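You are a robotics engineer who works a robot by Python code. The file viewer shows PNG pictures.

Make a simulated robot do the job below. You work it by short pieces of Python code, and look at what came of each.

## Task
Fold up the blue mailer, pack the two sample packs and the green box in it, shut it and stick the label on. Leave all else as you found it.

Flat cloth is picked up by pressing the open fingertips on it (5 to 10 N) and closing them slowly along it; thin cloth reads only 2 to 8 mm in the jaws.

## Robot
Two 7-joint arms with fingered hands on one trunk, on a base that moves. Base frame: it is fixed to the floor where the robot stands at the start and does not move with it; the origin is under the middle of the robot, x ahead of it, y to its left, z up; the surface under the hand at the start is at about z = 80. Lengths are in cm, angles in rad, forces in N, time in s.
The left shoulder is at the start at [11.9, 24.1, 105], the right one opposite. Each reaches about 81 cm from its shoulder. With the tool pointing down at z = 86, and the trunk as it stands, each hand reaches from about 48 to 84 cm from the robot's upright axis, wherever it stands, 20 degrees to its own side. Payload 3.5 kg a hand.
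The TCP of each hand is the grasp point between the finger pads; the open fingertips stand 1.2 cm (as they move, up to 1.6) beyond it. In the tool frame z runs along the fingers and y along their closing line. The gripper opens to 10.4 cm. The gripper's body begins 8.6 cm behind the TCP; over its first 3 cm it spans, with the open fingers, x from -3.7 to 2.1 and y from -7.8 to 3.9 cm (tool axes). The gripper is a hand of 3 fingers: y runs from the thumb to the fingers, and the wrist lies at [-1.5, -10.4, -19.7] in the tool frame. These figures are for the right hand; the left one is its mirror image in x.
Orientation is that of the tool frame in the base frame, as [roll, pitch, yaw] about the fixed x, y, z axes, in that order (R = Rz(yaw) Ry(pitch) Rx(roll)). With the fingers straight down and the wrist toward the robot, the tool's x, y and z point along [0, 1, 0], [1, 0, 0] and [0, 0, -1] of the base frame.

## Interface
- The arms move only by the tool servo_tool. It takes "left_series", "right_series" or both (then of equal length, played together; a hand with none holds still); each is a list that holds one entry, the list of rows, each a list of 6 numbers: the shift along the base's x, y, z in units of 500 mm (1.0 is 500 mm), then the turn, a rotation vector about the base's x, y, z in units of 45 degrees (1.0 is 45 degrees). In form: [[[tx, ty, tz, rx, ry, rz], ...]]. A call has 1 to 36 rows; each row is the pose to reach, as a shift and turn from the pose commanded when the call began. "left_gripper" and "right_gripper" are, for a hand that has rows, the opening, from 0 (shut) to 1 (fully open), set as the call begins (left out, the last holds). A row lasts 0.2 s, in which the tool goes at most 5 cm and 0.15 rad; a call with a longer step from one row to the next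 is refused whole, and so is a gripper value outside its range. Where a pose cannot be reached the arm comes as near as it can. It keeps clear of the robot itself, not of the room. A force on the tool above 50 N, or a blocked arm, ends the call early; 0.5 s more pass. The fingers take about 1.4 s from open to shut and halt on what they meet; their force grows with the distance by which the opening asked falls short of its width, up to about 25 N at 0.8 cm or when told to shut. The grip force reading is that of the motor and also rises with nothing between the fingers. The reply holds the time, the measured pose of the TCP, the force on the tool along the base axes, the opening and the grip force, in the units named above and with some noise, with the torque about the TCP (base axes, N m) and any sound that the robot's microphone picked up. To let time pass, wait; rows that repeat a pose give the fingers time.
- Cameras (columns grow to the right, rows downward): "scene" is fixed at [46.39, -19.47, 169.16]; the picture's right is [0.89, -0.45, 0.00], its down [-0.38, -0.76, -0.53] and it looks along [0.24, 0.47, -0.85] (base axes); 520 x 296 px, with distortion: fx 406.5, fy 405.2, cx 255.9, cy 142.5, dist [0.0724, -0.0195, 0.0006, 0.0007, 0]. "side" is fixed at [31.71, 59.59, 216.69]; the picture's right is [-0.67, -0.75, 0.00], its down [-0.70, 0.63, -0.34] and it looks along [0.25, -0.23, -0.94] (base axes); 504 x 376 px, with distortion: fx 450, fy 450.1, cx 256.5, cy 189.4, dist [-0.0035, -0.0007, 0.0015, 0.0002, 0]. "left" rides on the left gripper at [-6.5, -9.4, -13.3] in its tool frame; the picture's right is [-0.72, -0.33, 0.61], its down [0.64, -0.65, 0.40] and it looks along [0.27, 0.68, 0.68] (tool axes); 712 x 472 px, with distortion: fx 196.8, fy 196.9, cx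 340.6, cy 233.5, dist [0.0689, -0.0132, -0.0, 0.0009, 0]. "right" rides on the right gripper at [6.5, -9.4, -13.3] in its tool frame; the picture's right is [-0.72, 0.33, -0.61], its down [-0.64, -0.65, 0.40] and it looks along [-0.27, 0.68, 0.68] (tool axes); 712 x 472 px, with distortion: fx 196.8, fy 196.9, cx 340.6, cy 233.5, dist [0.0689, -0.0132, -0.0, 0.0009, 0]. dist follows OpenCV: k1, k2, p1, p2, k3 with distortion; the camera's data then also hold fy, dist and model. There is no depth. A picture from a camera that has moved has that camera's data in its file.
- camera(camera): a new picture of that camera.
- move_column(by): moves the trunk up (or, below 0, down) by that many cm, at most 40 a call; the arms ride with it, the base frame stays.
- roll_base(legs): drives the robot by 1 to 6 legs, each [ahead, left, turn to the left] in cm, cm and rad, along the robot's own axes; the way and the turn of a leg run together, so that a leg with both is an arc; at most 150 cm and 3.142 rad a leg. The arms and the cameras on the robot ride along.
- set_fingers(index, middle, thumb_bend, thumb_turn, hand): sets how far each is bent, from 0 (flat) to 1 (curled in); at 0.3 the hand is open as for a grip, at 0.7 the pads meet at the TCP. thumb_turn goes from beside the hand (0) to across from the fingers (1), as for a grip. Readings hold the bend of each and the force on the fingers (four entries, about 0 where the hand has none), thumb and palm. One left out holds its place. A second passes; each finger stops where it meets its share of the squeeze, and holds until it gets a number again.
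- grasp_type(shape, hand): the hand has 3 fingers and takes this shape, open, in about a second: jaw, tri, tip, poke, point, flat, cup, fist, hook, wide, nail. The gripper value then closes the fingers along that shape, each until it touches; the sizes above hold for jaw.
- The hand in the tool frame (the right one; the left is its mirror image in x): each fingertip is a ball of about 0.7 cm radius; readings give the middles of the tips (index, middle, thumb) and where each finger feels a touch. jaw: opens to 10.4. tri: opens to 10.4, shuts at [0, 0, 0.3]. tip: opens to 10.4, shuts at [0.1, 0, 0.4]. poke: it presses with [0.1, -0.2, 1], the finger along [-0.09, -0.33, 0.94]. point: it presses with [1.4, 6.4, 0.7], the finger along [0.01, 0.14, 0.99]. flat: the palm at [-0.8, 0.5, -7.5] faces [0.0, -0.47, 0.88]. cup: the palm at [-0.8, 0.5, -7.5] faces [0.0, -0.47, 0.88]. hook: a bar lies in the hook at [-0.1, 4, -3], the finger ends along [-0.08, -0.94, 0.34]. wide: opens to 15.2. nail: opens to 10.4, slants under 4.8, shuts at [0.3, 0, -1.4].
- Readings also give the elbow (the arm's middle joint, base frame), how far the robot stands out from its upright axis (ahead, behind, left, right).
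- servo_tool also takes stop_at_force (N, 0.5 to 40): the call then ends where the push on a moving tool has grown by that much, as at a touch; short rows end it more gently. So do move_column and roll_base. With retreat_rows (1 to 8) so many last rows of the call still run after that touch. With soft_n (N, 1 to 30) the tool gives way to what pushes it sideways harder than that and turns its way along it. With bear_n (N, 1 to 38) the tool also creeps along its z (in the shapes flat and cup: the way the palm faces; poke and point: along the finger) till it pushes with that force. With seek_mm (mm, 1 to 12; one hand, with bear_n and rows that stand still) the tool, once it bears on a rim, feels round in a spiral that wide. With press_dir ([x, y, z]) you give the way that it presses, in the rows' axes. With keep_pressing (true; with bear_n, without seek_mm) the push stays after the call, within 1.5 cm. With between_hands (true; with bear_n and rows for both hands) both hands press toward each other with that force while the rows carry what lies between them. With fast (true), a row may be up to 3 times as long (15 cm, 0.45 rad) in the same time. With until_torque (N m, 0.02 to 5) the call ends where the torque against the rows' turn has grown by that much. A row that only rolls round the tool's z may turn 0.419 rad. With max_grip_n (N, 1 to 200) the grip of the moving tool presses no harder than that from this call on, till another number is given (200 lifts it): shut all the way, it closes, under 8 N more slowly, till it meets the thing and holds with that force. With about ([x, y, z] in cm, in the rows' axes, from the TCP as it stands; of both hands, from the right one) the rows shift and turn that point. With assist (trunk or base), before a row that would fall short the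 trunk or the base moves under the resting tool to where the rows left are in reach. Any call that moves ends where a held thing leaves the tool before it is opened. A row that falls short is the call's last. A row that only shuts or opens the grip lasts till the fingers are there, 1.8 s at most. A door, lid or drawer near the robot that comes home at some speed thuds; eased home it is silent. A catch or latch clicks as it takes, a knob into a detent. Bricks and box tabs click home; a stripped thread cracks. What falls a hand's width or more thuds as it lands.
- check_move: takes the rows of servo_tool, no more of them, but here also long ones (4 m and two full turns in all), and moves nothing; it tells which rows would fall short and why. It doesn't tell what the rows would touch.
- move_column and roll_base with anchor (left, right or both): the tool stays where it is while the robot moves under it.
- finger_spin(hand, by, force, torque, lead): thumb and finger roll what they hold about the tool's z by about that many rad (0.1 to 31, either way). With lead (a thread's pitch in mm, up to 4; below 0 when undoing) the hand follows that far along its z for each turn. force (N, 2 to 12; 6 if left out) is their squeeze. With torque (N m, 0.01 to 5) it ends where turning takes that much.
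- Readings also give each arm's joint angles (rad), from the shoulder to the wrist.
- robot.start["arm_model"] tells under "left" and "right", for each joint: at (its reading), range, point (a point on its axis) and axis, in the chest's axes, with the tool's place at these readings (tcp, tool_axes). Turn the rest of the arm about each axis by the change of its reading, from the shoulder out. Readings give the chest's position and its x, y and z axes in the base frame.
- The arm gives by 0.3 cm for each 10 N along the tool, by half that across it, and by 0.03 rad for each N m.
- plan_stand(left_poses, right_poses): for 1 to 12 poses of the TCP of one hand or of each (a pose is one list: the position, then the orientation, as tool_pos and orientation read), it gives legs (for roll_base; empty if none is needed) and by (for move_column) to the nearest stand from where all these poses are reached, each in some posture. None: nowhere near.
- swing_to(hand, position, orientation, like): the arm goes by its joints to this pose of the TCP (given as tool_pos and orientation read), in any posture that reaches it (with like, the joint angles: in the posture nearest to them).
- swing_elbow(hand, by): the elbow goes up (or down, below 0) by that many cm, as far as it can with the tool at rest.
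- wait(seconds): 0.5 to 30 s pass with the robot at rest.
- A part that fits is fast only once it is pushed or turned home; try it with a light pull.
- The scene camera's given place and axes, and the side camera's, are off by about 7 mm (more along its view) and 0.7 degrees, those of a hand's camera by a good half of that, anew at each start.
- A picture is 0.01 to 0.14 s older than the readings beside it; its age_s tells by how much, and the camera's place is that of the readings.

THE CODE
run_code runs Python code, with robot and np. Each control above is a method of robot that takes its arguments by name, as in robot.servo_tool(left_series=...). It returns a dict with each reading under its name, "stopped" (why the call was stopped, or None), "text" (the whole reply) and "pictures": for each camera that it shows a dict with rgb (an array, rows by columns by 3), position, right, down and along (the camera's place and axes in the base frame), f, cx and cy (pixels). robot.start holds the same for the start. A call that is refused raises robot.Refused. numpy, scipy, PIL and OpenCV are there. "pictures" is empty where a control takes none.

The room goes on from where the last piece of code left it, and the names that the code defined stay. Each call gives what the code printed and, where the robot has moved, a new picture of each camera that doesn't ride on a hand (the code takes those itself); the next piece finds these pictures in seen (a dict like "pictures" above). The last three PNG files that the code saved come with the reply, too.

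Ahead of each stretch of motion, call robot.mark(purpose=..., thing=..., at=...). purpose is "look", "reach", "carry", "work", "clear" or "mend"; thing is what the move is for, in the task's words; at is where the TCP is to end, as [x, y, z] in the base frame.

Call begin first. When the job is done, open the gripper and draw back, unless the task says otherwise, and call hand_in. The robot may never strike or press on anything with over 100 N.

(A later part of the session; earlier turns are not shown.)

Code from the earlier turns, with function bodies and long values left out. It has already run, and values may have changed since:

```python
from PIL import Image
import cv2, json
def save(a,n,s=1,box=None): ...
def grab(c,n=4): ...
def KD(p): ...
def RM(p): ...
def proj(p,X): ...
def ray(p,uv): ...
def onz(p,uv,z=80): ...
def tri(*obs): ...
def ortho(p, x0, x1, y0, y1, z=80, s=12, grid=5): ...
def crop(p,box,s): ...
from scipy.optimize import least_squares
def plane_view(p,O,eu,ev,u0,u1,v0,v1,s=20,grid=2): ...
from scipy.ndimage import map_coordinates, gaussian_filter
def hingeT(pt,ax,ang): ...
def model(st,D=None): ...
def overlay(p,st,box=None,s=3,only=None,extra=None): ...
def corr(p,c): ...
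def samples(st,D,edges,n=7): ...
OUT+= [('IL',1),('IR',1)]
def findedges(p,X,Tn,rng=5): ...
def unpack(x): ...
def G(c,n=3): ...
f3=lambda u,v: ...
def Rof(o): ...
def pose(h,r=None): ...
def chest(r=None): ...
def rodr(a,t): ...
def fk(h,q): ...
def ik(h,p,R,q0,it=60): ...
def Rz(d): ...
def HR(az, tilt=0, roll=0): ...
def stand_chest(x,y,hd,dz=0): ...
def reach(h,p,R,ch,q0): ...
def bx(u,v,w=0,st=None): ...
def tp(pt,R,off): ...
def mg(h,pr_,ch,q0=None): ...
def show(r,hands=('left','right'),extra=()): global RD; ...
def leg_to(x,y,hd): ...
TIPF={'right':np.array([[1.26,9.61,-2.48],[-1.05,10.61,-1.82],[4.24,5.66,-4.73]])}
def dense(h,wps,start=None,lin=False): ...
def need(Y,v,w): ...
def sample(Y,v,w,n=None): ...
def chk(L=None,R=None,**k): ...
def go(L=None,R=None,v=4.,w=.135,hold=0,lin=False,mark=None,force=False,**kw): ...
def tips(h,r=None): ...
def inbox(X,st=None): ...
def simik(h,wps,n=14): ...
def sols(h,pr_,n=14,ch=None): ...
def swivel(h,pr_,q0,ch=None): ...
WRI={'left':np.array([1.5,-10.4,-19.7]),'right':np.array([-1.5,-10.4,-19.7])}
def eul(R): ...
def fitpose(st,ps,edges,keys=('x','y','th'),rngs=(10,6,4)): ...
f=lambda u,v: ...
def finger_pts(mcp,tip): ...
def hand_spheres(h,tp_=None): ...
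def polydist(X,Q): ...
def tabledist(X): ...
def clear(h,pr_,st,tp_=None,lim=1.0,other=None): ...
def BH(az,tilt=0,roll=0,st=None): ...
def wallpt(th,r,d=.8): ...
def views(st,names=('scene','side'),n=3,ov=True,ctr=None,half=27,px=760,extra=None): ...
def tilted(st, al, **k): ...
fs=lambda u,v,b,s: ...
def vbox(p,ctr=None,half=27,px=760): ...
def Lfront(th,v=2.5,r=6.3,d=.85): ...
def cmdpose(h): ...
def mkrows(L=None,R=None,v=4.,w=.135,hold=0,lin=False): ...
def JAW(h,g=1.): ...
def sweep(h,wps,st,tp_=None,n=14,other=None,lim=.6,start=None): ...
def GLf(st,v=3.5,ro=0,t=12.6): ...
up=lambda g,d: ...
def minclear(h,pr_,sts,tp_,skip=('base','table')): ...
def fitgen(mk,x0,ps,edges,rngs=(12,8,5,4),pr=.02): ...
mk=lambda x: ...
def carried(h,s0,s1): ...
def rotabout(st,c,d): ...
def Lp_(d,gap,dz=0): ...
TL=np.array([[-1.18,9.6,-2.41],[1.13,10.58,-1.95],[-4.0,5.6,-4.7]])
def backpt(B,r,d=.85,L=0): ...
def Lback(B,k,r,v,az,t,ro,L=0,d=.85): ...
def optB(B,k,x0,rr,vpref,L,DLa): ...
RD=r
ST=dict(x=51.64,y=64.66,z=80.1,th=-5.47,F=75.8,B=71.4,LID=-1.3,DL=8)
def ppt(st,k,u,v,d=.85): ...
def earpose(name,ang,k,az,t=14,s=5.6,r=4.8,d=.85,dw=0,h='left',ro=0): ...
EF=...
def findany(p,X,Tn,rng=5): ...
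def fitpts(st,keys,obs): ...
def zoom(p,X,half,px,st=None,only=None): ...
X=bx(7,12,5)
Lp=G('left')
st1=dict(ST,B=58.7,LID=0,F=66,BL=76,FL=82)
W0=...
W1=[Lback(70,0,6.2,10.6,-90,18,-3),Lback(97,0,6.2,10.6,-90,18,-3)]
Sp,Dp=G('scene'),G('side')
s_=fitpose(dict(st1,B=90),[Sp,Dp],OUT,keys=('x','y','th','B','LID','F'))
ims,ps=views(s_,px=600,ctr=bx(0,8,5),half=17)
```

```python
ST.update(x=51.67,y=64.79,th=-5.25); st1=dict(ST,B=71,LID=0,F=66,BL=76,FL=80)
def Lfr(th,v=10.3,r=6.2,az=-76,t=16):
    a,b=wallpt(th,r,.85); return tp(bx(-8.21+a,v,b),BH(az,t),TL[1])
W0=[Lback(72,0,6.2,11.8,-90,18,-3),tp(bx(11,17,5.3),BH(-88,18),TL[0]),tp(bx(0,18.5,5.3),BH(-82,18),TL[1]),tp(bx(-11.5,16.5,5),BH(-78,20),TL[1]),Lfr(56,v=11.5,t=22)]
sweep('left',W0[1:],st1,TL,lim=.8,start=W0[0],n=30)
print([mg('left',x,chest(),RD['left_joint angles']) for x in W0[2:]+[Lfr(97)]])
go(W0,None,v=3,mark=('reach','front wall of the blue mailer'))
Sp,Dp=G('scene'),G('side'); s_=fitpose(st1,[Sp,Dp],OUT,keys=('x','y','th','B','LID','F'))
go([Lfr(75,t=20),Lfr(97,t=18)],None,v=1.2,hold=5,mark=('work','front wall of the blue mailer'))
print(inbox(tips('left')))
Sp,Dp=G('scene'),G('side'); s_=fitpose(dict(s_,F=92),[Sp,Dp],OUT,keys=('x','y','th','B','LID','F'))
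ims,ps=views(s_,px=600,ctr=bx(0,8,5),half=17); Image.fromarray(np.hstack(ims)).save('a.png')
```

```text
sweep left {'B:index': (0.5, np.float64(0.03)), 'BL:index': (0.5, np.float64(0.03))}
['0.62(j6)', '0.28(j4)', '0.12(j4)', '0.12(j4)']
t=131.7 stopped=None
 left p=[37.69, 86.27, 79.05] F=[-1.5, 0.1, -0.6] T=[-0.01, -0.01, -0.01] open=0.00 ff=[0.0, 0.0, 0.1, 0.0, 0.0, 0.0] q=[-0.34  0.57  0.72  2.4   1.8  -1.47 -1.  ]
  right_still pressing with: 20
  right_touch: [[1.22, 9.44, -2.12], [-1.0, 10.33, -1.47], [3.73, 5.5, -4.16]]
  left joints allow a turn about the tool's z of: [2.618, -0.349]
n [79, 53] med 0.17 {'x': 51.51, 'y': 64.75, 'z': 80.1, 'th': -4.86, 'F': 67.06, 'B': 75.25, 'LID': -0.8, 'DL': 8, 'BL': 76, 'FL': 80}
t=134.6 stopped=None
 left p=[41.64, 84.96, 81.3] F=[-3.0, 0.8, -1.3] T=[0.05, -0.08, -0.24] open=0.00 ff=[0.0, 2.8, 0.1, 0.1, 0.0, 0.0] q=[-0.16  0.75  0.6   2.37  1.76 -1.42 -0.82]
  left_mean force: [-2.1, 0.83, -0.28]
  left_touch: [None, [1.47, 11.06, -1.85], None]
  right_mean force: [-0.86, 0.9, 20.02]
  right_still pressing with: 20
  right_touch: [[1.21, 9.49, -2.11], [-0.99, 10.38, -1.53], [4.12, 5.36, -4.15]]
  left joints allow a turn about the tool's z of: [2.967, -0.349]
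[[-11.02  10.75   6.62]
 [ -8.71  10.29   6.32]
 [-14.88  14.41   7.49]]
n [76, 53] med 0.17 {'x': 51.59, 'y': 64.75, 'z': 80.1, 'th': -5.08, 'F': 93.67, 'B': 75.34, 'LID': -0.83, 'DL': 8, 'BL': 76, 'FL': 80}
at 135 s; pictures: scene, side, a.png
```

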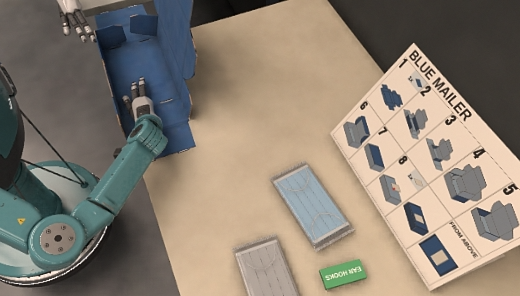

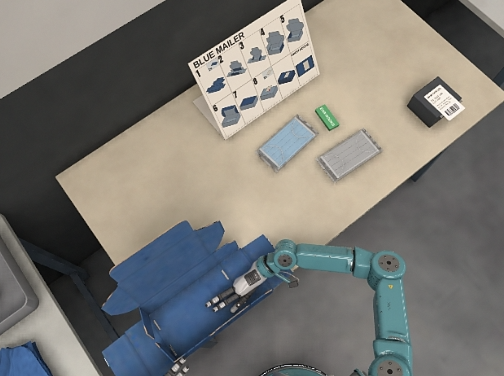

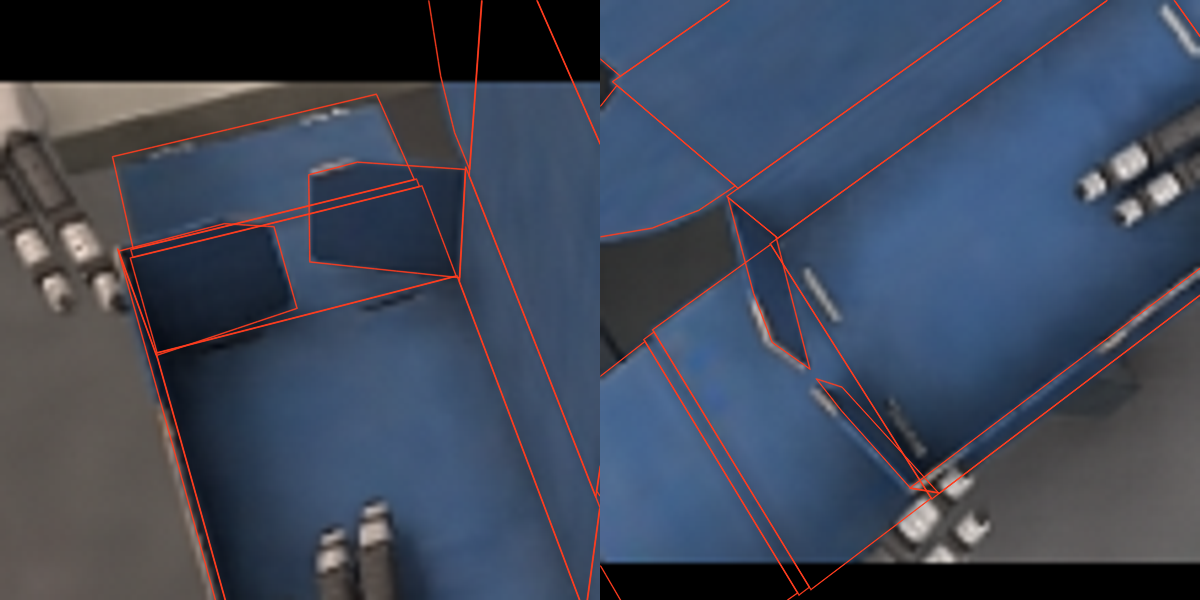

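```python
ST.update(x=51.59,y=64.75,th=-5.08,F=79,B=75.3,LID=-.8,BL=76,FL=77)
def WIDE(h,g=1.):
    y=.7+7.75*g; z=np.interp(y,[.7,2,3.3,4.6,5.9,7.2,8.45],[.38,.78,.9,.75,.35,-.35,-1.3]); t=np.array([[.6,y,z],[-1.1,y,z],[0,-y-.08,z-.1]]); return t*([-1,1,1] if h=='left' else 1)
WO=lambda g=1.:np.array([0,*WIDE('left',g)[0,1:]])
PRE=tp(bx(-11.5,26.5,-1.2),BH(-52,24),WO())
W0=[Lfr(68,v=11.5,t=19),tp(bx(-12.5,19,3.5),BH(-64,22),TL[1]),PRE]
sweep('left',W0,ST,TL,lim=1); print(clear('left',PRE,ST,WIDE('left'),lim=2),[mg('left',x,chest(),RD['left_joint angles']) for x in W0])
def sidept(al,ph,r=6.0,d=.8):
    a=np.radians(al);p=np.radians(ph); e=lambda t:np.array([np.cos(t),np.sin(t)]); n=lambda t:np.array([np.sin(t),-np.cos(t)])
    return np.array([12.9,0])+7.6*e(a)+.65*e(a+p/2)+r*e(a+p)+d*n(a+p)
def Lside(al,ph,u,az,t,g=1.,r=6.,d=.8):
    v,w=sidept(al,ph,r,d); return tp(bx(u,v,w),BH(az,t),WO(g)),dict(ST,SL=max(al,0),PL=ph/2,IL=ph/2)
PS=[(-3,0,-6,-52,24,1,5.2),(10,8,-5.5,-55,22,1,5.4),(25,20,-4.5,-62,18,1,5.7),(45,34,-3,-74,12,1,6),(65,42,-1.5,-85,10,1,6),(82,46,-.5,-90,10,1,6),(91,65,0,-90,14,1,6.2),(91,90,0,-90,18,1,6.2)]
for x in PS:
    pr_,st=Lside(*x); print(x[:2],mg('left',pr_,chest(),RD['left_joint angles']),clear('left',pr_,st,WIDE('left'),lim=1.0,other=pose('right')),inbox(pr_[0]+pr_[1]@WIDE('left')[2]),pr_[0]+pr_[1]@WRI['left'])
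```

```text
sweep left {'F:middle': (-0.3, np.float64(0.08)), 'FL:middle': (0.1, np.float64(0.08))}
{} ['0.10(j4)', '0.19(j4)', '0.38(j4)']
(-3, 0) 0.47(j4) {'IL:index': -0.8, 'IL:middle': -0.5} [-15.58  38.55  -8.32] [ 35.77 113.02  87.74]
(10, 8) 0.43(j4) {'IL:index': -0.7, 'IL:middle': -0.8} [-14.55  39.33  -3.88] [ 37.59 113.4   92.48]
(25, 20) 0.42(j4) {'IL:index': -0.5, 'IL:middle': -0.2} [-12.1  39.2   1.9] [ 41.5  112.3   98.82]
(45, 34) 0.47(j4) {'IL:index': -0.1, 'IL:middle': 0.3} [-7.58 36.49  8.25] [ 47.67 107.59 105.86]
(65, 42) 0.56(j4) {'IL:index': -0.0, 'IL:middle': 0.1} [-2.96 31.84 10.66] [ 52.97 101.75 108.46]
(82, 46) 0.60(j4) {'IL:index': 0.0, 'IL:middle': 0.0} [-0.5  27.47 10.52] [ 55.46  97.02 108.32]
(91, 65) 0.58(j4) {'IL:index': 0.0, 'IL:middle': 0.0} [ 0.   23.57  7.38] [ 55.72  94.31 104.79]
(91, 90) 0.59(j4) {'IL:index': 0.0, 'IL:middle': 0.0} [ 0.   22.27  3.59] [ 55.71  94.2  100.52]
at 135 s; pictures: none, as the robot has not moved
```

```python
PRE=tp(bx(-11.5,26.5,-1.8),BH(-52,29),WO())
W0=[Lfr(66,v=11.5,t=19),tp(bx(-13,19,3.5),BH(-64,23),TL[1]),PRE]
go(W0,None,v=3,mark=('reach','left side wall of the blue mailer'))
r=robot.grasp_type(shape='wide',hand='left'); RD=r; print(r['left_fingertips'],r['left_opening'],inbox(tips('left')))
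Sp,Dp=G('scene'),G('side'); s_=fitpose(ST,[Sp,Dp],OUT,keys=('x','y','th','B','F','SL'))
Image.fromarray(overlay(G('left'),s_,s=1.5)).save('a.png')
```

```text
t=136.9 stopped=None
 left p=[38.78, 97.81, 73.25] F=[0.0, 0.9, -0.4] T=[-0.03, 0.01, 0.0] open=0.00 ff=[0.0, 0.0, 0.1, 0.1, 0.1, 0.0] q=[-0.43  0.29  0.97  2.05  1.86 -1.46 -1.32]
  right_still pressing with: 20
  right_touch: [[1.18, 9.41, -2.08], [-0.99, 10.39, -1.44], [4.34, 5.49, -4.02]]
  left joints allow a turn about the tool's z of: [2.618, -1.222]
[[-0.77, 8.29, -1.53], [1.17, 8.47, -1.2], [-1.16, -7.37, -0.72]] 12.68 [[-12.25  26.2   -1.53]
 [-10.53  27.15  -1.74]
 [-20.81  36.43  -9.79]]
n [74, 54] med 0.12 {'x': 51.5, 'y': 64.73, 'z': 80.1, 'th': -4.85, 'F': 79.71, 'B': 75.21, 'LID': -0.8, 'DL': 8, 'BL': 76, 'FL': 77, 'SL': 2.33}
at 138 s; pictures: scene, side, a.png
```

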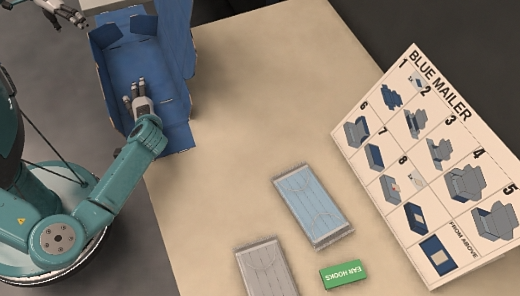

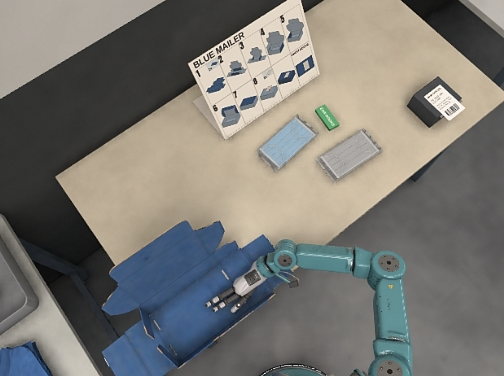

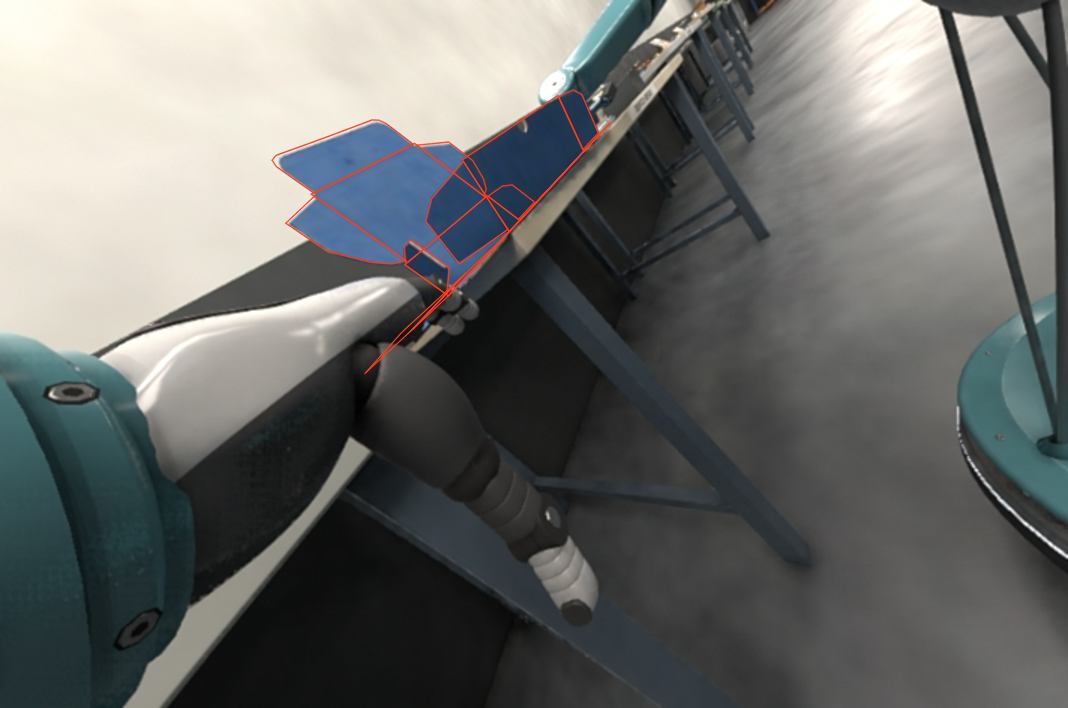

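```python
ST.update(x=51.5,y=64.73,th=-4.85,F=79.7,B=75.2)
PS=[(8,6,-5.8,-54,27,1,5.3),(24,20,-4.8,-61,21,1,5.7),(45,34,-3,-74,14,1,6),(65,42,-1.5,-85,11,1,6),(82,46,-.5,-90,10,1,6)]
WL=[tp(bx(-6.9,26,-1.7),BH(-52,29),WO())]+[Lside(*x)[0] for x in PS]
go(WL,None,v=1.5,w=.1,hold=2,mark=('work','left side wall of the blue mailer'))
print(inbox(tips('left')))
Sp,Dp=G('scene'),G('side'); Lp=G('left'); s_=dict(ST,SL=82,PL=23,IL=23,BL=85,FL=85)
ims,ps=views(s_,px=600,ctr=bx(0,8,7),half=17); Image.fromarray(np.hstack(ims+[cv2.resize(overlay(Lp,s_,(150,0,622,472),s=1.5),(600,600))])).save('a.png')
```

```text
t=143.9 stopped=None
 left p=[52.29, 83.05, 90.45] F=[-6.1, 6.6, -0.9] T=[-0.01, -0.17, -0.58] open=15.21 ff=[9.9, 3.0, 0.0, 0.0, 0.0, 0.0] q=[-0.25  1.92  0.42  1.93  2.62 -0.95 -1.29]
  left_mean force: [-5.93, 6.24, -0.9]
  left_touch: [[-0.56, 8.67, -0.86], [0.97, 8.78, -0.65], None]
  right_mean force: [7.52, -4.05, 19.42]
  right_still pressing with: 20
  right_touch: [[1.23, 9.5, -2.08], [-1.09, 10.39, -1.37], [4.09, 5.46, -4.11]]
  left joints allow a turn about the tool's z of: [2.443, -1.047]
[[-1.77 10.64 13.05]
 [ 0.22 10.34 13.1 ]
 [-0.62 26.89 10.36]]
at 144 s; pictures: scene, side, a.png
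```

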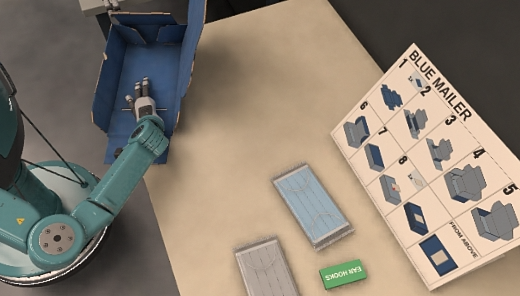

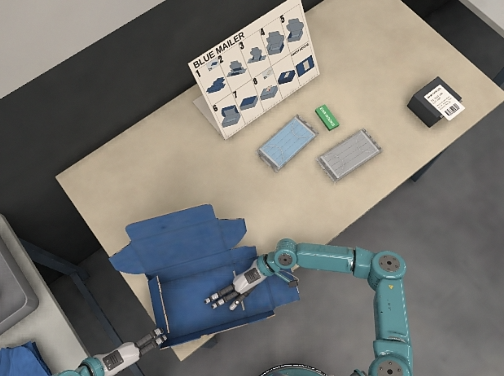

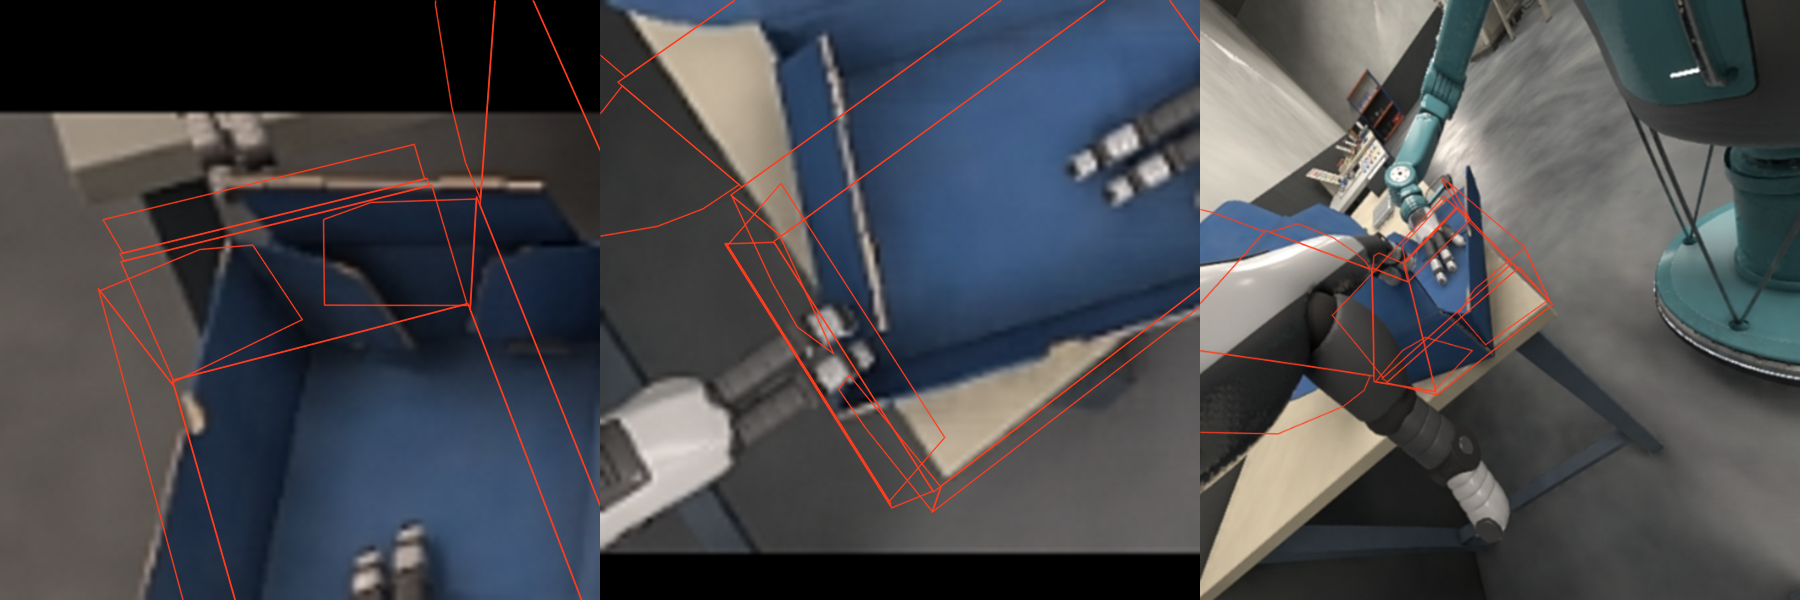

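```python
Rp=G('right')
E2=[e for e in OUT if e[0] not in('IL','FL','BL')]
best=None
s_=fitpose(dict(ST,x=55.5,y=60,th=-27,F=72,B=70),[Sp,Dp],E2,keys=('x','y','th','F','B'),rngs=(18,14,10,6,4))
s_.update(SL=93,PL=6,IL=6,FL=110,BL=100)
ims,ps=views(s_,px=600,ctr=bx(0,0,7,s_),half=28); Image.fromarray(np.hstack(ims+[cv2.resize(overlay(Lp,s_,(150,0,622,472),s=1.5),(600,600))])).save('a.png')
Image.fromarray(np.hstack([crop(Lp,(230,110,430,330),3.5),crop(Rp,(150,60,450,280),3.5)])).save('b.png')
print(inbox(tips('left'),s_),inbox(tips('right'),s_))
```

```text
n [62, 64] med 0.22 {'x': 53.89, 'y': 63.12, 'z': 80.1, 'th': -25.71, 'F': 74.31, 'B': 69.75, 'LID': -0.8, 'DL': 8, 'BL': 76, 'FL': 77}
[[ -8.29   9.73  13.05]
 [ -6.33  10.15  13.1 ]
 [-13.01  25.32  10.36]] [[-2.37 -4.02  0.5 ]
 [-0.38 -2.47  0.61]
 [-4.21 -9.05  0.79]]
at 144 s; pictures: a.png, b.png
```

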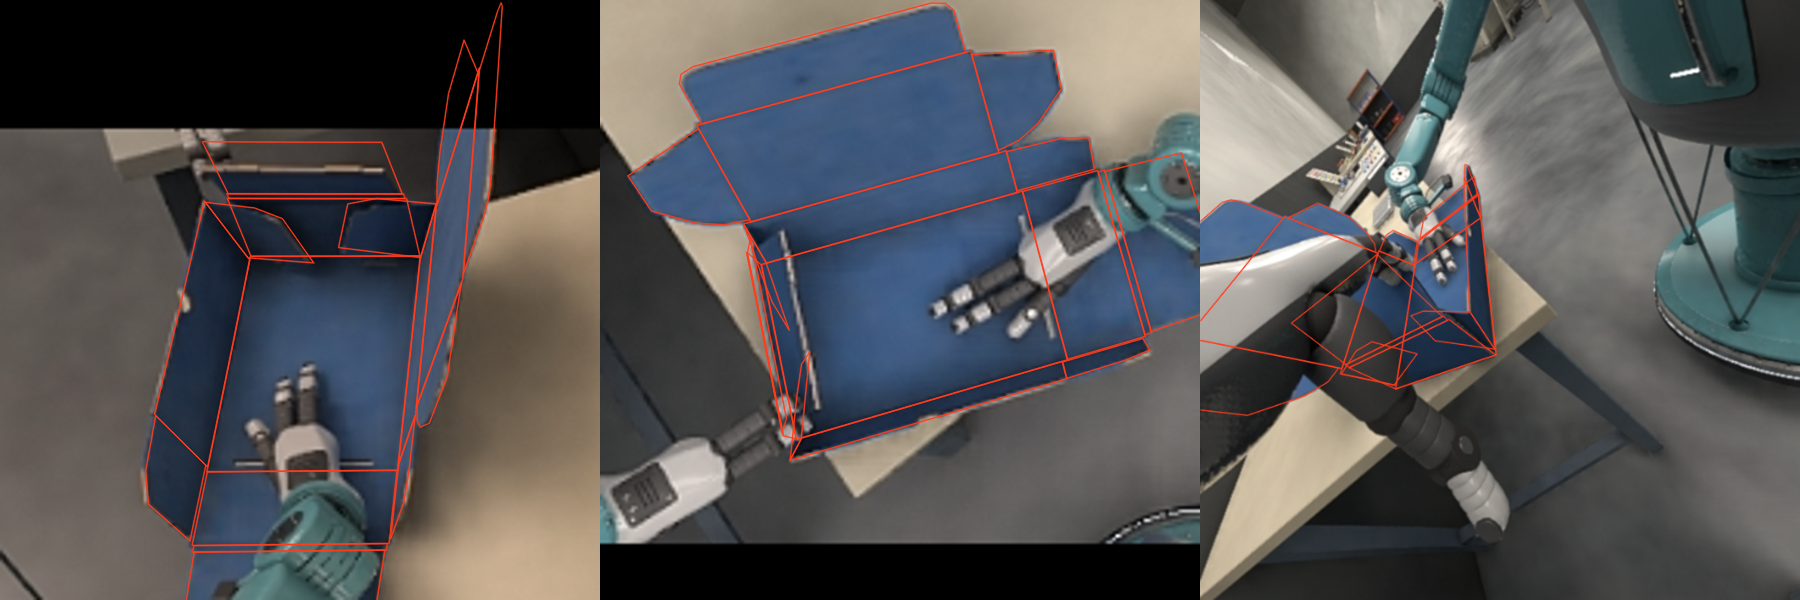

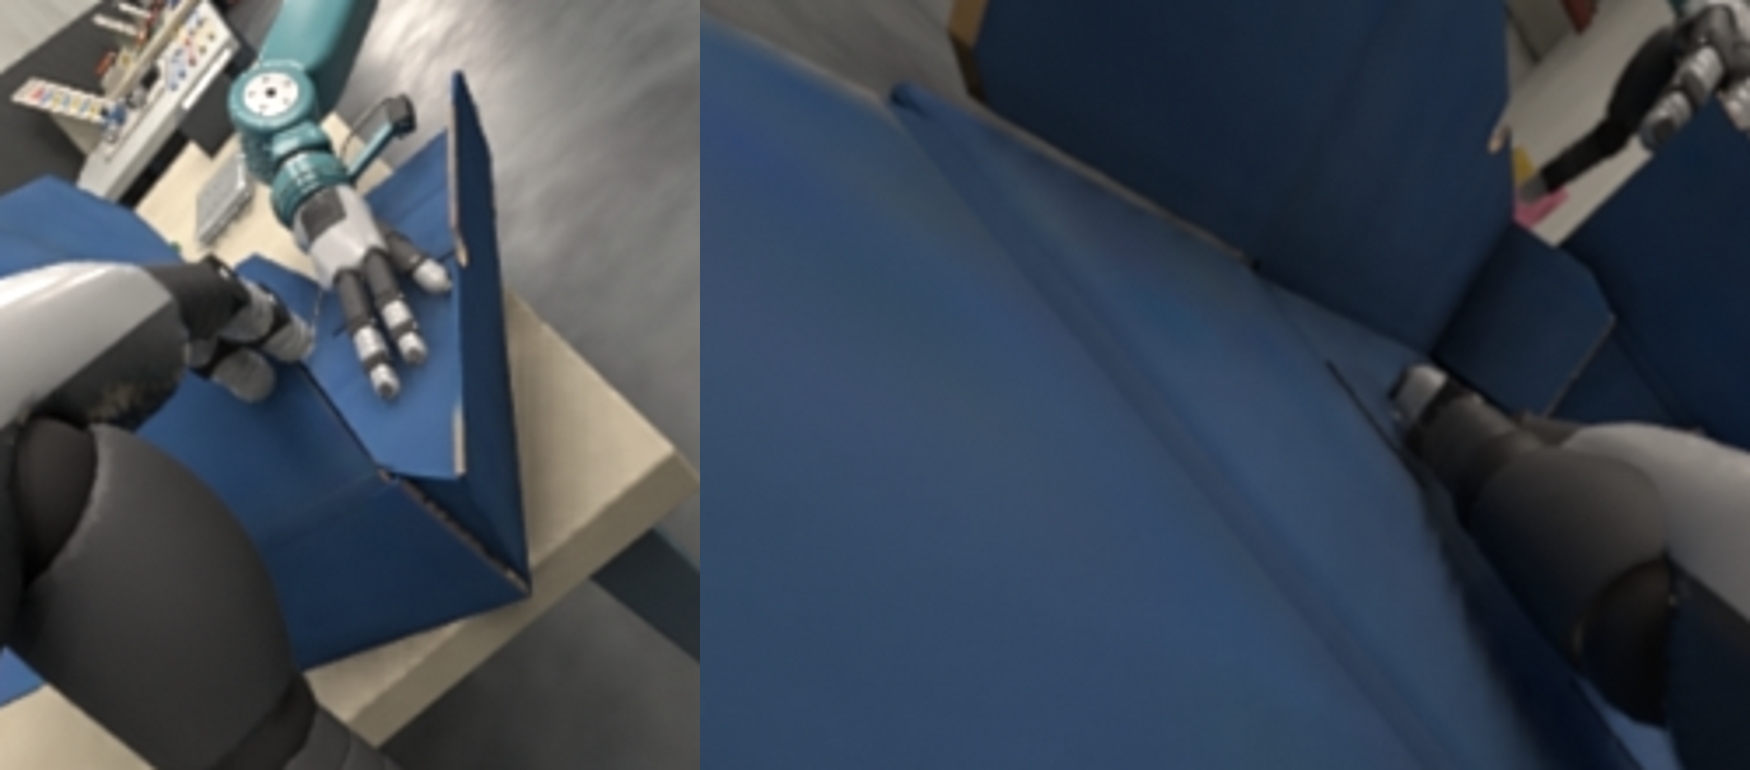

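```python
ST=dict(x=53.89,y=63.12,z=80.1,th=-25.71,F=74.3,B=69.8,LID=-.8,DL=8,BL=85,FL=88,SL=58,PL=4,IL=4)
p0,R0_=cmdpose('left'); print(inbox(p0))
e=Rz(ST['th'])
W0=[(p0+e@[-1.2,2.5,.3],R0_),(p0+e@[-1.6,8,2.5],R0_),(p0+e@[-1,10,7.5],BH(-68,8))]
print([mg('left',x,chest(),RD['left_joint angles']) for x in W0],[x[0]+x[1]@WRI['left'] for x in W0])
go(W0,None,v=2,mark=('mend','left side wall of the blue mailer'))
Sp,Dp=G('scene'),G('side'); s_=fitpose(ST,[Sp,Dp],E2,keys=('x','y','th','F','B'))
s_=fitpose(s_,[Sp,Dp],[('IL',0),('IL',1),('IL',2),('SL',0),('SL',2)],keys=('SL','IL'),rngs=(12,8,5))
ims,ps=views(s_,px=700,ctr=bx(0,6,7,s_),half=22); Image.fromarray(np.hstack(ims)).save('a.png')
```

```text
[-9.79 17.31 10.71]
['0.41(j5)', '0.37(j5)', '0.37(j5)'] [array([ 55.24,  99.24, 108.69]), array([ 57.26, 104.37, 110.89]), array([ 58.36, 105.32, 116.37])]
t=146.7 stopped=None
 left p=[56.0, 92.15, 98.25] F=[1.2, 0.1, 0.6] T=[-0.02, 0.01, -0.01] open=15.19 ff=[0.1, 0.0, 0.0, 0.0, 0.1, 0.0] q=[-0.1   1.9   0.45  1.58  2.62 -1.36 -1.3 ]
  right_still pressing with: 20
  right_touch: [[1.13, 9.52, -2.1], [-1.04, 10.4, -1.51], [4.32, 5.48, -4.05]]
  left joints allow a turn about the tool's z of: [1.92, -4.189]
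n [69, 62] med 0.23 {'x': 53.66, 'y': 63.19, 'z': 80.1, 'th': -25.66, 'F': 72.96, 'B': 68.68, 'LID': -0.8, 'DL': 8, 'BL': 85, 'FL': 88, 'SL': 58, 'PL': 4, 'IL': 4}
n [2, 4] med 0.2 {'x': 53.66, 'y': 63.19, 'z': 80.1, 'th': -25.66, 'F': 72.96, 'B': 68.68, 'LID': -0.8, 'DL': 8, 'BL': 85, 'FL': 88, 'SL': 58.57, 'PL': 4, 'IL': -62.84}
at 147 s; pictures: scene, side, a.png
```

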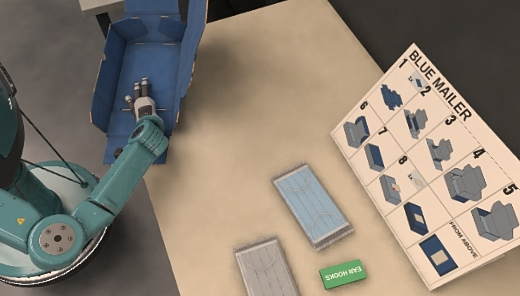

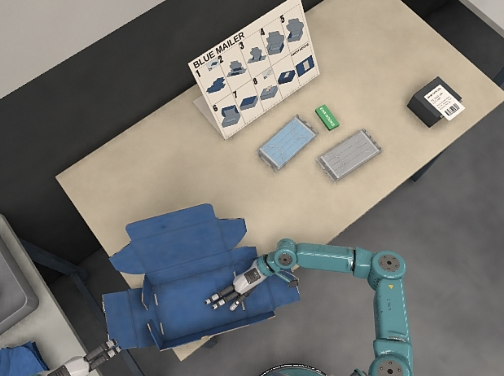

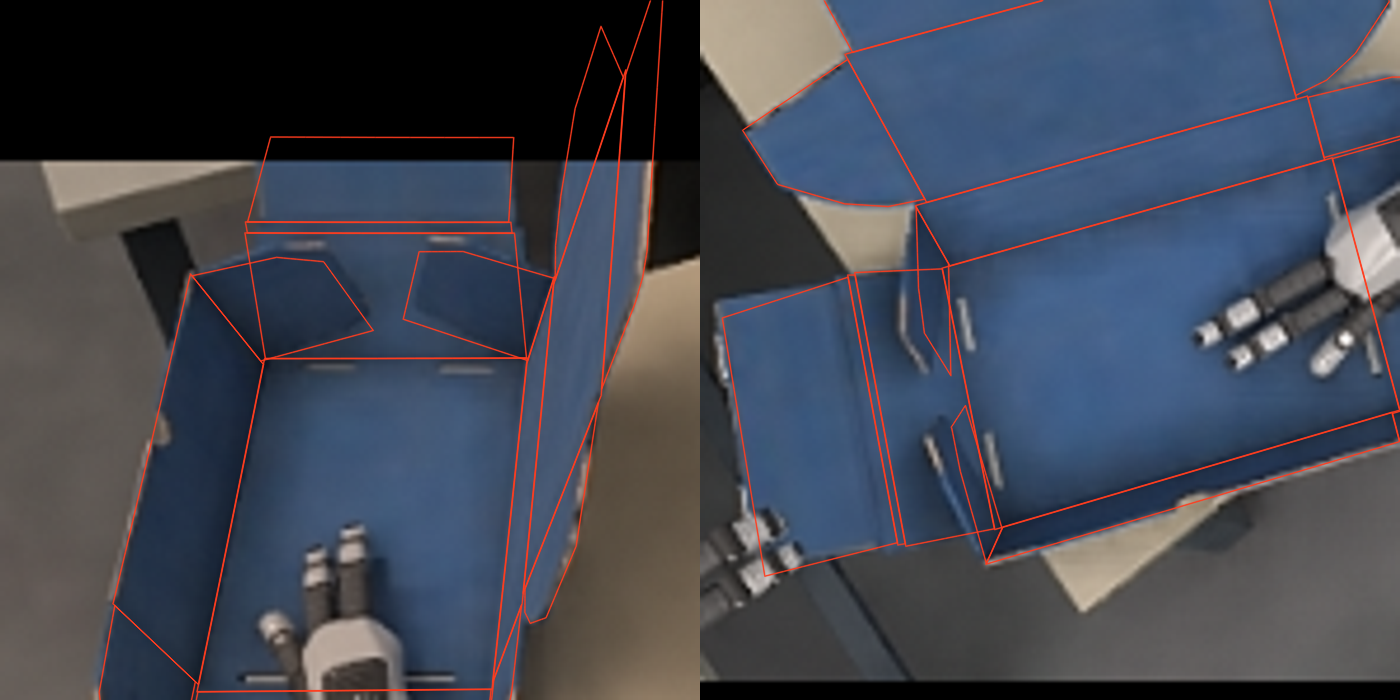

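```python
ST=dict(x=53.66,y=63.19,z=80.1,th=-25.66,F=73,B=68.7,LID=-.8,DL=8,BL=76,FL=77,SL=33,PL=2,IL=2)
s_=fitpose(ST,[Dp],[('IL',0),('IL',1),('IL',2),('SL',0),('SL',2)],keys=('SL',),rngs=(8,5))
g=.4; TW=WIDE('left',g); print(TW)
LHOLD=tp(bx(0,2.2,1.3),BH(-84,0),np.array([0,TW[0,1],TW[0,2]]))
W0=[(bx(-2,14,14),BH(-76,4)),(LHOLD[0]+[0,.5,4],LHOLD[1]),LHOLD]
sweep('left',W0,ST,WIDE('left',.55),lim=1,other=pose('right')); print(clear('left',LHOLD,ST,TW,other=pose('right')))
go(W0,None,v=3,mark=('reach','floor of the blue mailer'),left_gripper=g)
print(RD['left_fingertips'],inbox(tips('left')))
robot.mark(purpose='work',thing='floor of the blue mailer',at=LHOLD[0].round(1).tolist())
r=show(robot.servo_tool(left_series=[[[0]*6]*6],bear_n=22,press_dir=[0,0,-1],keep_pressing=True),hands=['left'])
print(RD['left_fingertips'],inbox(tips('left')))
```

```text
n [8] med 0.3 {'x': 53.66, 'y': 63.19, 'z': 80.1, 'th': -25.66, 'F': 73, 'B': 68.7, 'LID': -0.8, 'DL': 8, 'BL': 76, 'FL': 77, 'SL': 64.09, 'PL': 2, 'IL': 2}
[[-0.6   3.8   0.84]
 [ 1.1   3.8   0.84]
 [-0.   -3.88  0.74]]
sweep left {'base:index': (0.7, np.float64(1.0)), 'base:middle': (0.7, np.float64(1.0)), 'base:thumb': (0.8, np.float64(1.0)), 'table:index': (0.9, np.float64(1.0)), 'table:middle': (0.9, np.float64(1.0)), 'table:thumb': (1.0, np.float64(1.0)), 'HAND:index': (2.0, np.float64(1.0))}
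{'base:index': 0.5, 'base:middle': 0.5, 'base:thumb': 0.6, 'table:index': 0.7, 'table:middle': 0.7, 'table:thumb': 0.8}
t=150.5 stopped=None
 left p=[55.84, 68.56, 82.3] F=[0.2, 0.1, -0.2] T=[0.0, -0.02, -0.01] open=6.04 ff=[0.0, 0.0, 0.0, 0.1, 0.0, 0.0] q=[-0.93  2.44  0.95  1.66  2.48 -0.83 -1.22]
  right_still pressing with: 20
  right_touch: [[1.28, 9.52, -2.08], [-1.01, 10.41, -1.49], [4.28, 5.48, -3.95]]
  left joints allow a turn about the tool's z of: [0.524, -0.524]
[[-0.55, 3.67, 0.4], [1.12, 3.65, 0.37], [-0.01, -3.73, 0.24]] [[-0.53  2.08  1.8 ]
 [ 1.13  2.27  1.83]
 [-0.75  9.49  1.96]]
t=152.2 stopped=None
 left p=[55.76, 68.58, 81.4] F=[-1.3, 2.7, 22.3] T=[0.03, 0.07, -0.02] open=5.99 ff=[5.9, 6.0, 0.0, 0.1, 9.7, 0.0] q=[-0.96  2.44  0.95  1.66  2.48 -0.81 -1.23]
  left_mean force: [-0.81, 1.85, 14.37]
  left_still pressing with: 22
  left_touch: [[-0.93, 3.91, 1.04], [0.82, 3.71, 1.2], [-0.4, -4.43, 1.11]]
  right_mean force: [6.65, -2.82, 19.77]
  right_still pressing with: 20
  right_touch: [[1.28, 9.41, -2.06], [-0.99, 10.4, -1.44], [4.26, 5.36, -4.1]]
  left joints allow a turn about the tool's z of: [0.524, -0.524]
[[-0.66, 3.63, 0.37], [1.13, 3.67, 0.38], [-0.02, -3.88, 0.3]] [[-0.72  2.09  0.94]
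 [ 1.07  2.23  0.94]
 [-0.86  9.62  0.99]]
at 152 s; pictures: scene, side
```

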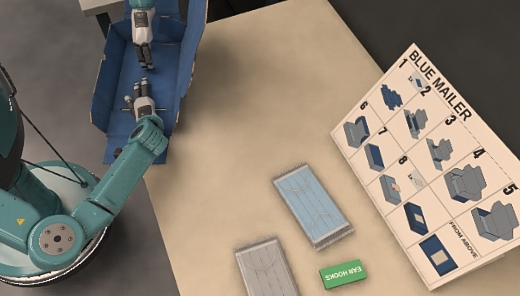

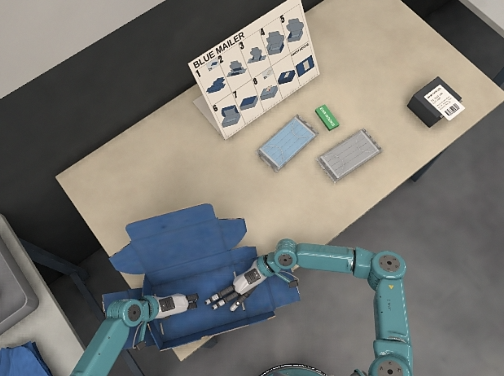

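```python
def JAW(h,g=1.):
    y=.7+5.2*g; t=np.array([[.6,y,.38],[-1.1,y,.38],[0,-y-.08,.26]]); return t*([-1,1,1] if h=='left' else 1)
def WIDE(h,g=1.):
    y=.7+7.7*g; z=np.interp(y,[.7,5.9,7.2,8.45],[.38,.35,-.3,-1.3]); t=np.array([[.6,y,z],[-1.1,y,z],[0,-y-.08,z-.12]]); return t*([-1,1,1] if h=='left' else 1)
TRr=TL*[-1,1,1]; TIPF['right']=TRr; print(RD['right_fingertips'])
EBR=[('BR',-10,0,84,14,5.6,4.4,.85,0),('BR',20,0,86,14,5.6,4.2,.85,5),('BR',45,0,86,14,5.8,4.0,.85,6),('BR',70,0,80,14,6.2,3.8,.85,4),('BR',95,1,72,12,4.6,3.6,.85,0),('BR',118,1,66,10,5.2,3.4,.85,-3),('BR',140,1,60,10,5.6,3.4,.85,-6)]
ep=lambda e:earpose(*e,h='right')
W0=[tp(bx(-.3,-4.5,3),BH(102,19,-5),TRr[1]),tp(bx(2.5,-16,5.5),BH(94,16),TRr[1]),tp(bx(9,-23.5,5),BH(86,14),TRr[0]),tp(bx(12.3,-22,4),BH(84,14),TRr[0]),ep(EBR[0])[0]]
sweep('right',W0,ST,TRr,lim=.8,n=30,other=pose('left'))
for e_ in EBR:
    pr_,st=ep(e_); st[e_[0]]=max(st[e_[0]],0); print(e_[:2],mg('right',pr_,chest(),RD['right_joint angles']),clear('right',pr_,st,TRr,lim=.6,other=pose('left')))
go(None,W0,v=3,mark=('reach','back right ear of the blue mailer'))
Sp,Dp=G('scene'),G('side'); E3=[e for e in E2]; s_=fitpose(ST,[Sp,Dp],E3,keys=('x','y','th','F','B')); print(inbox(tips('right'),s_))
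```

```text
[[1.22, 9.62, -2.36], [-1.12, 10.63, -1.92], [4.11, 5.62, -4.77]]
sweep right {'base:index': (0.6, np.float64(0.03)), 'base:middle': (0.8, np.float64(0.03)), 'table:index': (0.8, np.float64(0.03)), 'BR:index': (-0.1, np.float64(1.0))}
('BR', -10) 0.95(j4) {'BR:index': -0.1}
('BR', 20) 0.82(j4) {'BR:index': 0.1}
('BR', 45) 0.70(j4) {'BR:index': 0.1}
('BR', 70) 0.50(j4) {'BR:index': 0.1, 'BR:middle': 0.3}
('BR', 95) 0.32(j4) {'BR:index': 0.6, 'BR:middle': 0.1}
('BR', 118) 0.25(j4) {'BR:middle': 0.1}
('BR', 140) 0.24(j4) {'BR:middle': 0.1}
t=155.7 stopped=None
 right p=[52.82, 34.08, 79.16] F=[0.5, -1.0, -0.8] T=[-0.03, 0.02, -0.01] open=0.00 ff=[0.1, 0.1, 0.0, 0.1, 0.0, 0.1] q=[ 1.43  0.94 -1.27  1.54  2.02 -0.92 -0.96]
  left_still pressing with: 22
  left_touch: [[-0.99, 3.82, 1.14], [0.79, 3.48, 1.04], [-0.43, -3.54, 1.04]]
  right joints allow a turn about the tool's z of: [0.524, -2.269]
n [63, 65] med 0.19 {'x': 53.72, 'y': 63.13, 'z': 80.1, 'th': -25.6, 'F': 72.09, 'B': 68.86, 'LID': -0.8, 'DL': 8, 'BL': 76, 'FL': 77, 'SL': 33, 'PL': 2, 'IL': 2}
[[ 11.51 -17.68   3.68]
 [ 13.84 -16.83   3.34]
 [  8.16 -21.69   4.94]]
at 156 s; pictures: scene, side
```

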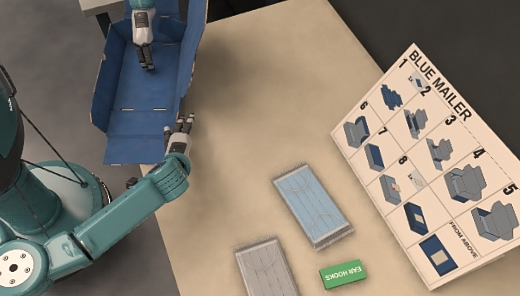

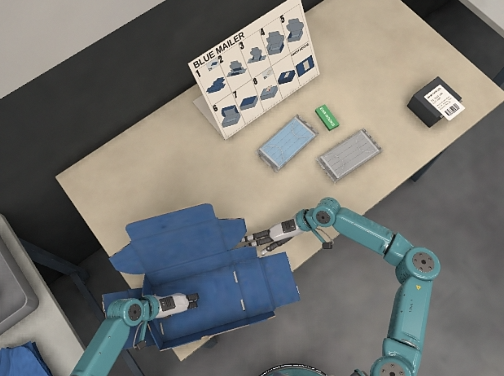

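```python
ST.update(x=53.72,y=63.13,th=-25.6,F=72.1,B=68.9)
go(None,[ep(x)[0] for x in EBR[1:]],v=1.6,w=.1,hold=9,mark=('work','back right ear of the blue mailer'))
Sp,Dp=G('scene'),G('side'); s_=fitpose(dict(ST,BR=137,B=62),[Sp,Dp],[e for e in E2 if e[0]!='BR'],keys=('x','y','th','B')); X=bx(6,-11,5)
A=np.hstack([zoom(p,X,10,450,s_,only=['BR','B']) for p in(Sp,Dp)])
def Rback(B,r=6.2,v=-10.6,az=90,t=18,ro=3):
    a,b=backpt(B,r); return tp(bx(a,v,b),BH(az,t,ro),TRr[0])
st1=dict(ST,BR=76,B=s_['B'])
W0=[tp(bx(4.2,-13.5,4.8),BH(72,13),TRr[1]),tp(bx(5.5,-16.8,4.8),BH(84,16),TRr[0]),tp(bx(12.6,-16,4.8),BH(88,18),TRr[0]),Rback(st1['B']-7,v=-11)]
sweep('right',W0[1:],st1,TRr,lim=.6,start=W0[0],n=24)
go(None,W0,v=2.6,mark=('reach','back wall of the blue mailer'))
go(None,[Rback(75),Rback(97)],v=1.2,hold=5,mark=('work','back wall of the blue mailer'))
Sp,Dp=G('scene'),G('side'); s_=fitpose(dict(st1,B=92),[Sp,Dp],E2,keys=('x','y','th','B','F'))
Image.fromarray(np.hstack([A]+[zoom(p,X,10,450,s_,only=['BR','B']) for p in(Sp,Dp)])).save('a.png')
EFR=[('FR',-12,1,88,22,5.6,4.4,.85,0),('FR',20,1,86,20,5.6,4.2,.85,5),('FR',50,1,86,18,5.6,4.0,.85,6),('FR',80,1,86,16,5.8,3.8,.85,3),('FR',110,0,86,14,4.4,3.6,.85,-2),('FR',136,0,86,12,5.2,3.4,.85,-6)]
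for e_ in EFR:
    pr_,st=ep(e_); st[e_[0]]=max(st[e_[0]],0); st.update(BR=76,B=75); print(e_[:2],mg('right',pr_,chest(),RD['right_joint angles']),clear('right',pr_,st,TRr,lim=.6,other=pose('left')))
```

```text
t=161.5 stopped=None
 right p=[46.47, 47.87, 81.25] F=[-0.9, -1.2, 0.9] T=[0.02, -0.05, 0.0] open=9.62 ff=[0.1, 0.7, 0.0, 0.0, 0.0, 0.0] q=[ 1.48  0.89 -1.4   2.27  0.86 -0.93  0.65]
  left_mean force: [-1.22, -1.83, 22.11]
  left_still pressing with: 22
  left_touch: [[-0.96, 3.8, 1.08], [0.77, 3.48, 1.17], [-0.41, -3.45, 1.09]]
  right_mean force: [-0.54, -0.14, 0.34]
  right_touch: [None, [-1.44, 11.51, -2.19], None]
  right joints allow a turn about the tool's z of: [2.094, -3.665]
n [44, 54] med 0.21 {'x': 53.72, 'y': 63.21, 'z': 80.1, 'th': -25.88, 'F': 72.1, 'B': 61.57, 'LID': -0.8, 'DL': 8, 'BL': 76, 'FL': 77, 'SL': 33, 'PL': 2, 'IL': 2, 'BR': 137}
sweep right {'BR:index': (-0.6, np.float64(0.04)), 'BR:middle': (-0.6, np.float64(0.04)), 'B:index': (0.3, np.float64(1.0)), 'DR:index': (0.4, np.float64(1.0))}
t=164.4 stopped=None
 right p=[57.49, 39.96, 79.58] F=[-0.4, -0.6, -0.5] T=[0.05, -0.02, -0.03] open=9.62 ff=[0.0, 0.0, 0.0, 0.1, 0.1, 0.0] q=[ 1.51  0.71 -1.34  1.31  2.15 -0.95 -1.07]
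  left_still pressing with: 22
  left_touch: [[-0.96, 3.79, 1.09], [0.92, 3.51, 1.12], [-0.34, -3.65, 1.16]]
  right joints allow a turn about the tool's z of: [0.524, -1.047]
t=167.1 stopped=None
 right p=[53.89, 42.0, 81.11] F=[4.2, -2.0, -1.1] T=[0.04, 0.22, -0.29] open=9.62 ff=[3.9, 0.0, 0.0, 0.0, 0.0, 0.0] q=[ 1.51  0.82 -1.35  1.56  2.09 -0.86 -0.91]
  left_mean force: [-2.24, -0.96, 22.59]
  left_still pressing with: 22
  left_touch: [[-0.99, 3.78, 1.09], [0.83, 3.52, 1.13], [-0.39, -3.61, 1.15]]
  right_mean force: [3.24, -2.25, -1.32]
  right_touch: [[1.76, 8.32, -3.77], None, None]
  right joints allow a turn about the tool's z of: [0.349, -2.269]
n [46, 34] med 0.22 {'x': 53.67, 'y': 63.2, 'z': 80.1, 'th': -26.34, 'F': 72.32, 'B': 92.78, 'LID': -0.8, 'DL': 8, 'BL': 76, 'FL': 77, 'SL': 33, 'PL': 2, 'IL': 2, 'BR': 76}
('FR', -12) 0.04(j4) {}
('FR', 20) 0.09(j4) {'FR:middle': 0.1}
('FR', 50) 0.16(j4) {'FR:middle': 0.1}
('FR', 80) 0.20(j4) {'FR:middle': 0.1}
('FR', 110) 0.25(j4) {'FR:index': 0.1, 'FR:middle': -0.0}
('FR', 136) 0.25(j4) {'FR:index': 0.1}
at 167 s; pictures: scene, side, a.png
```

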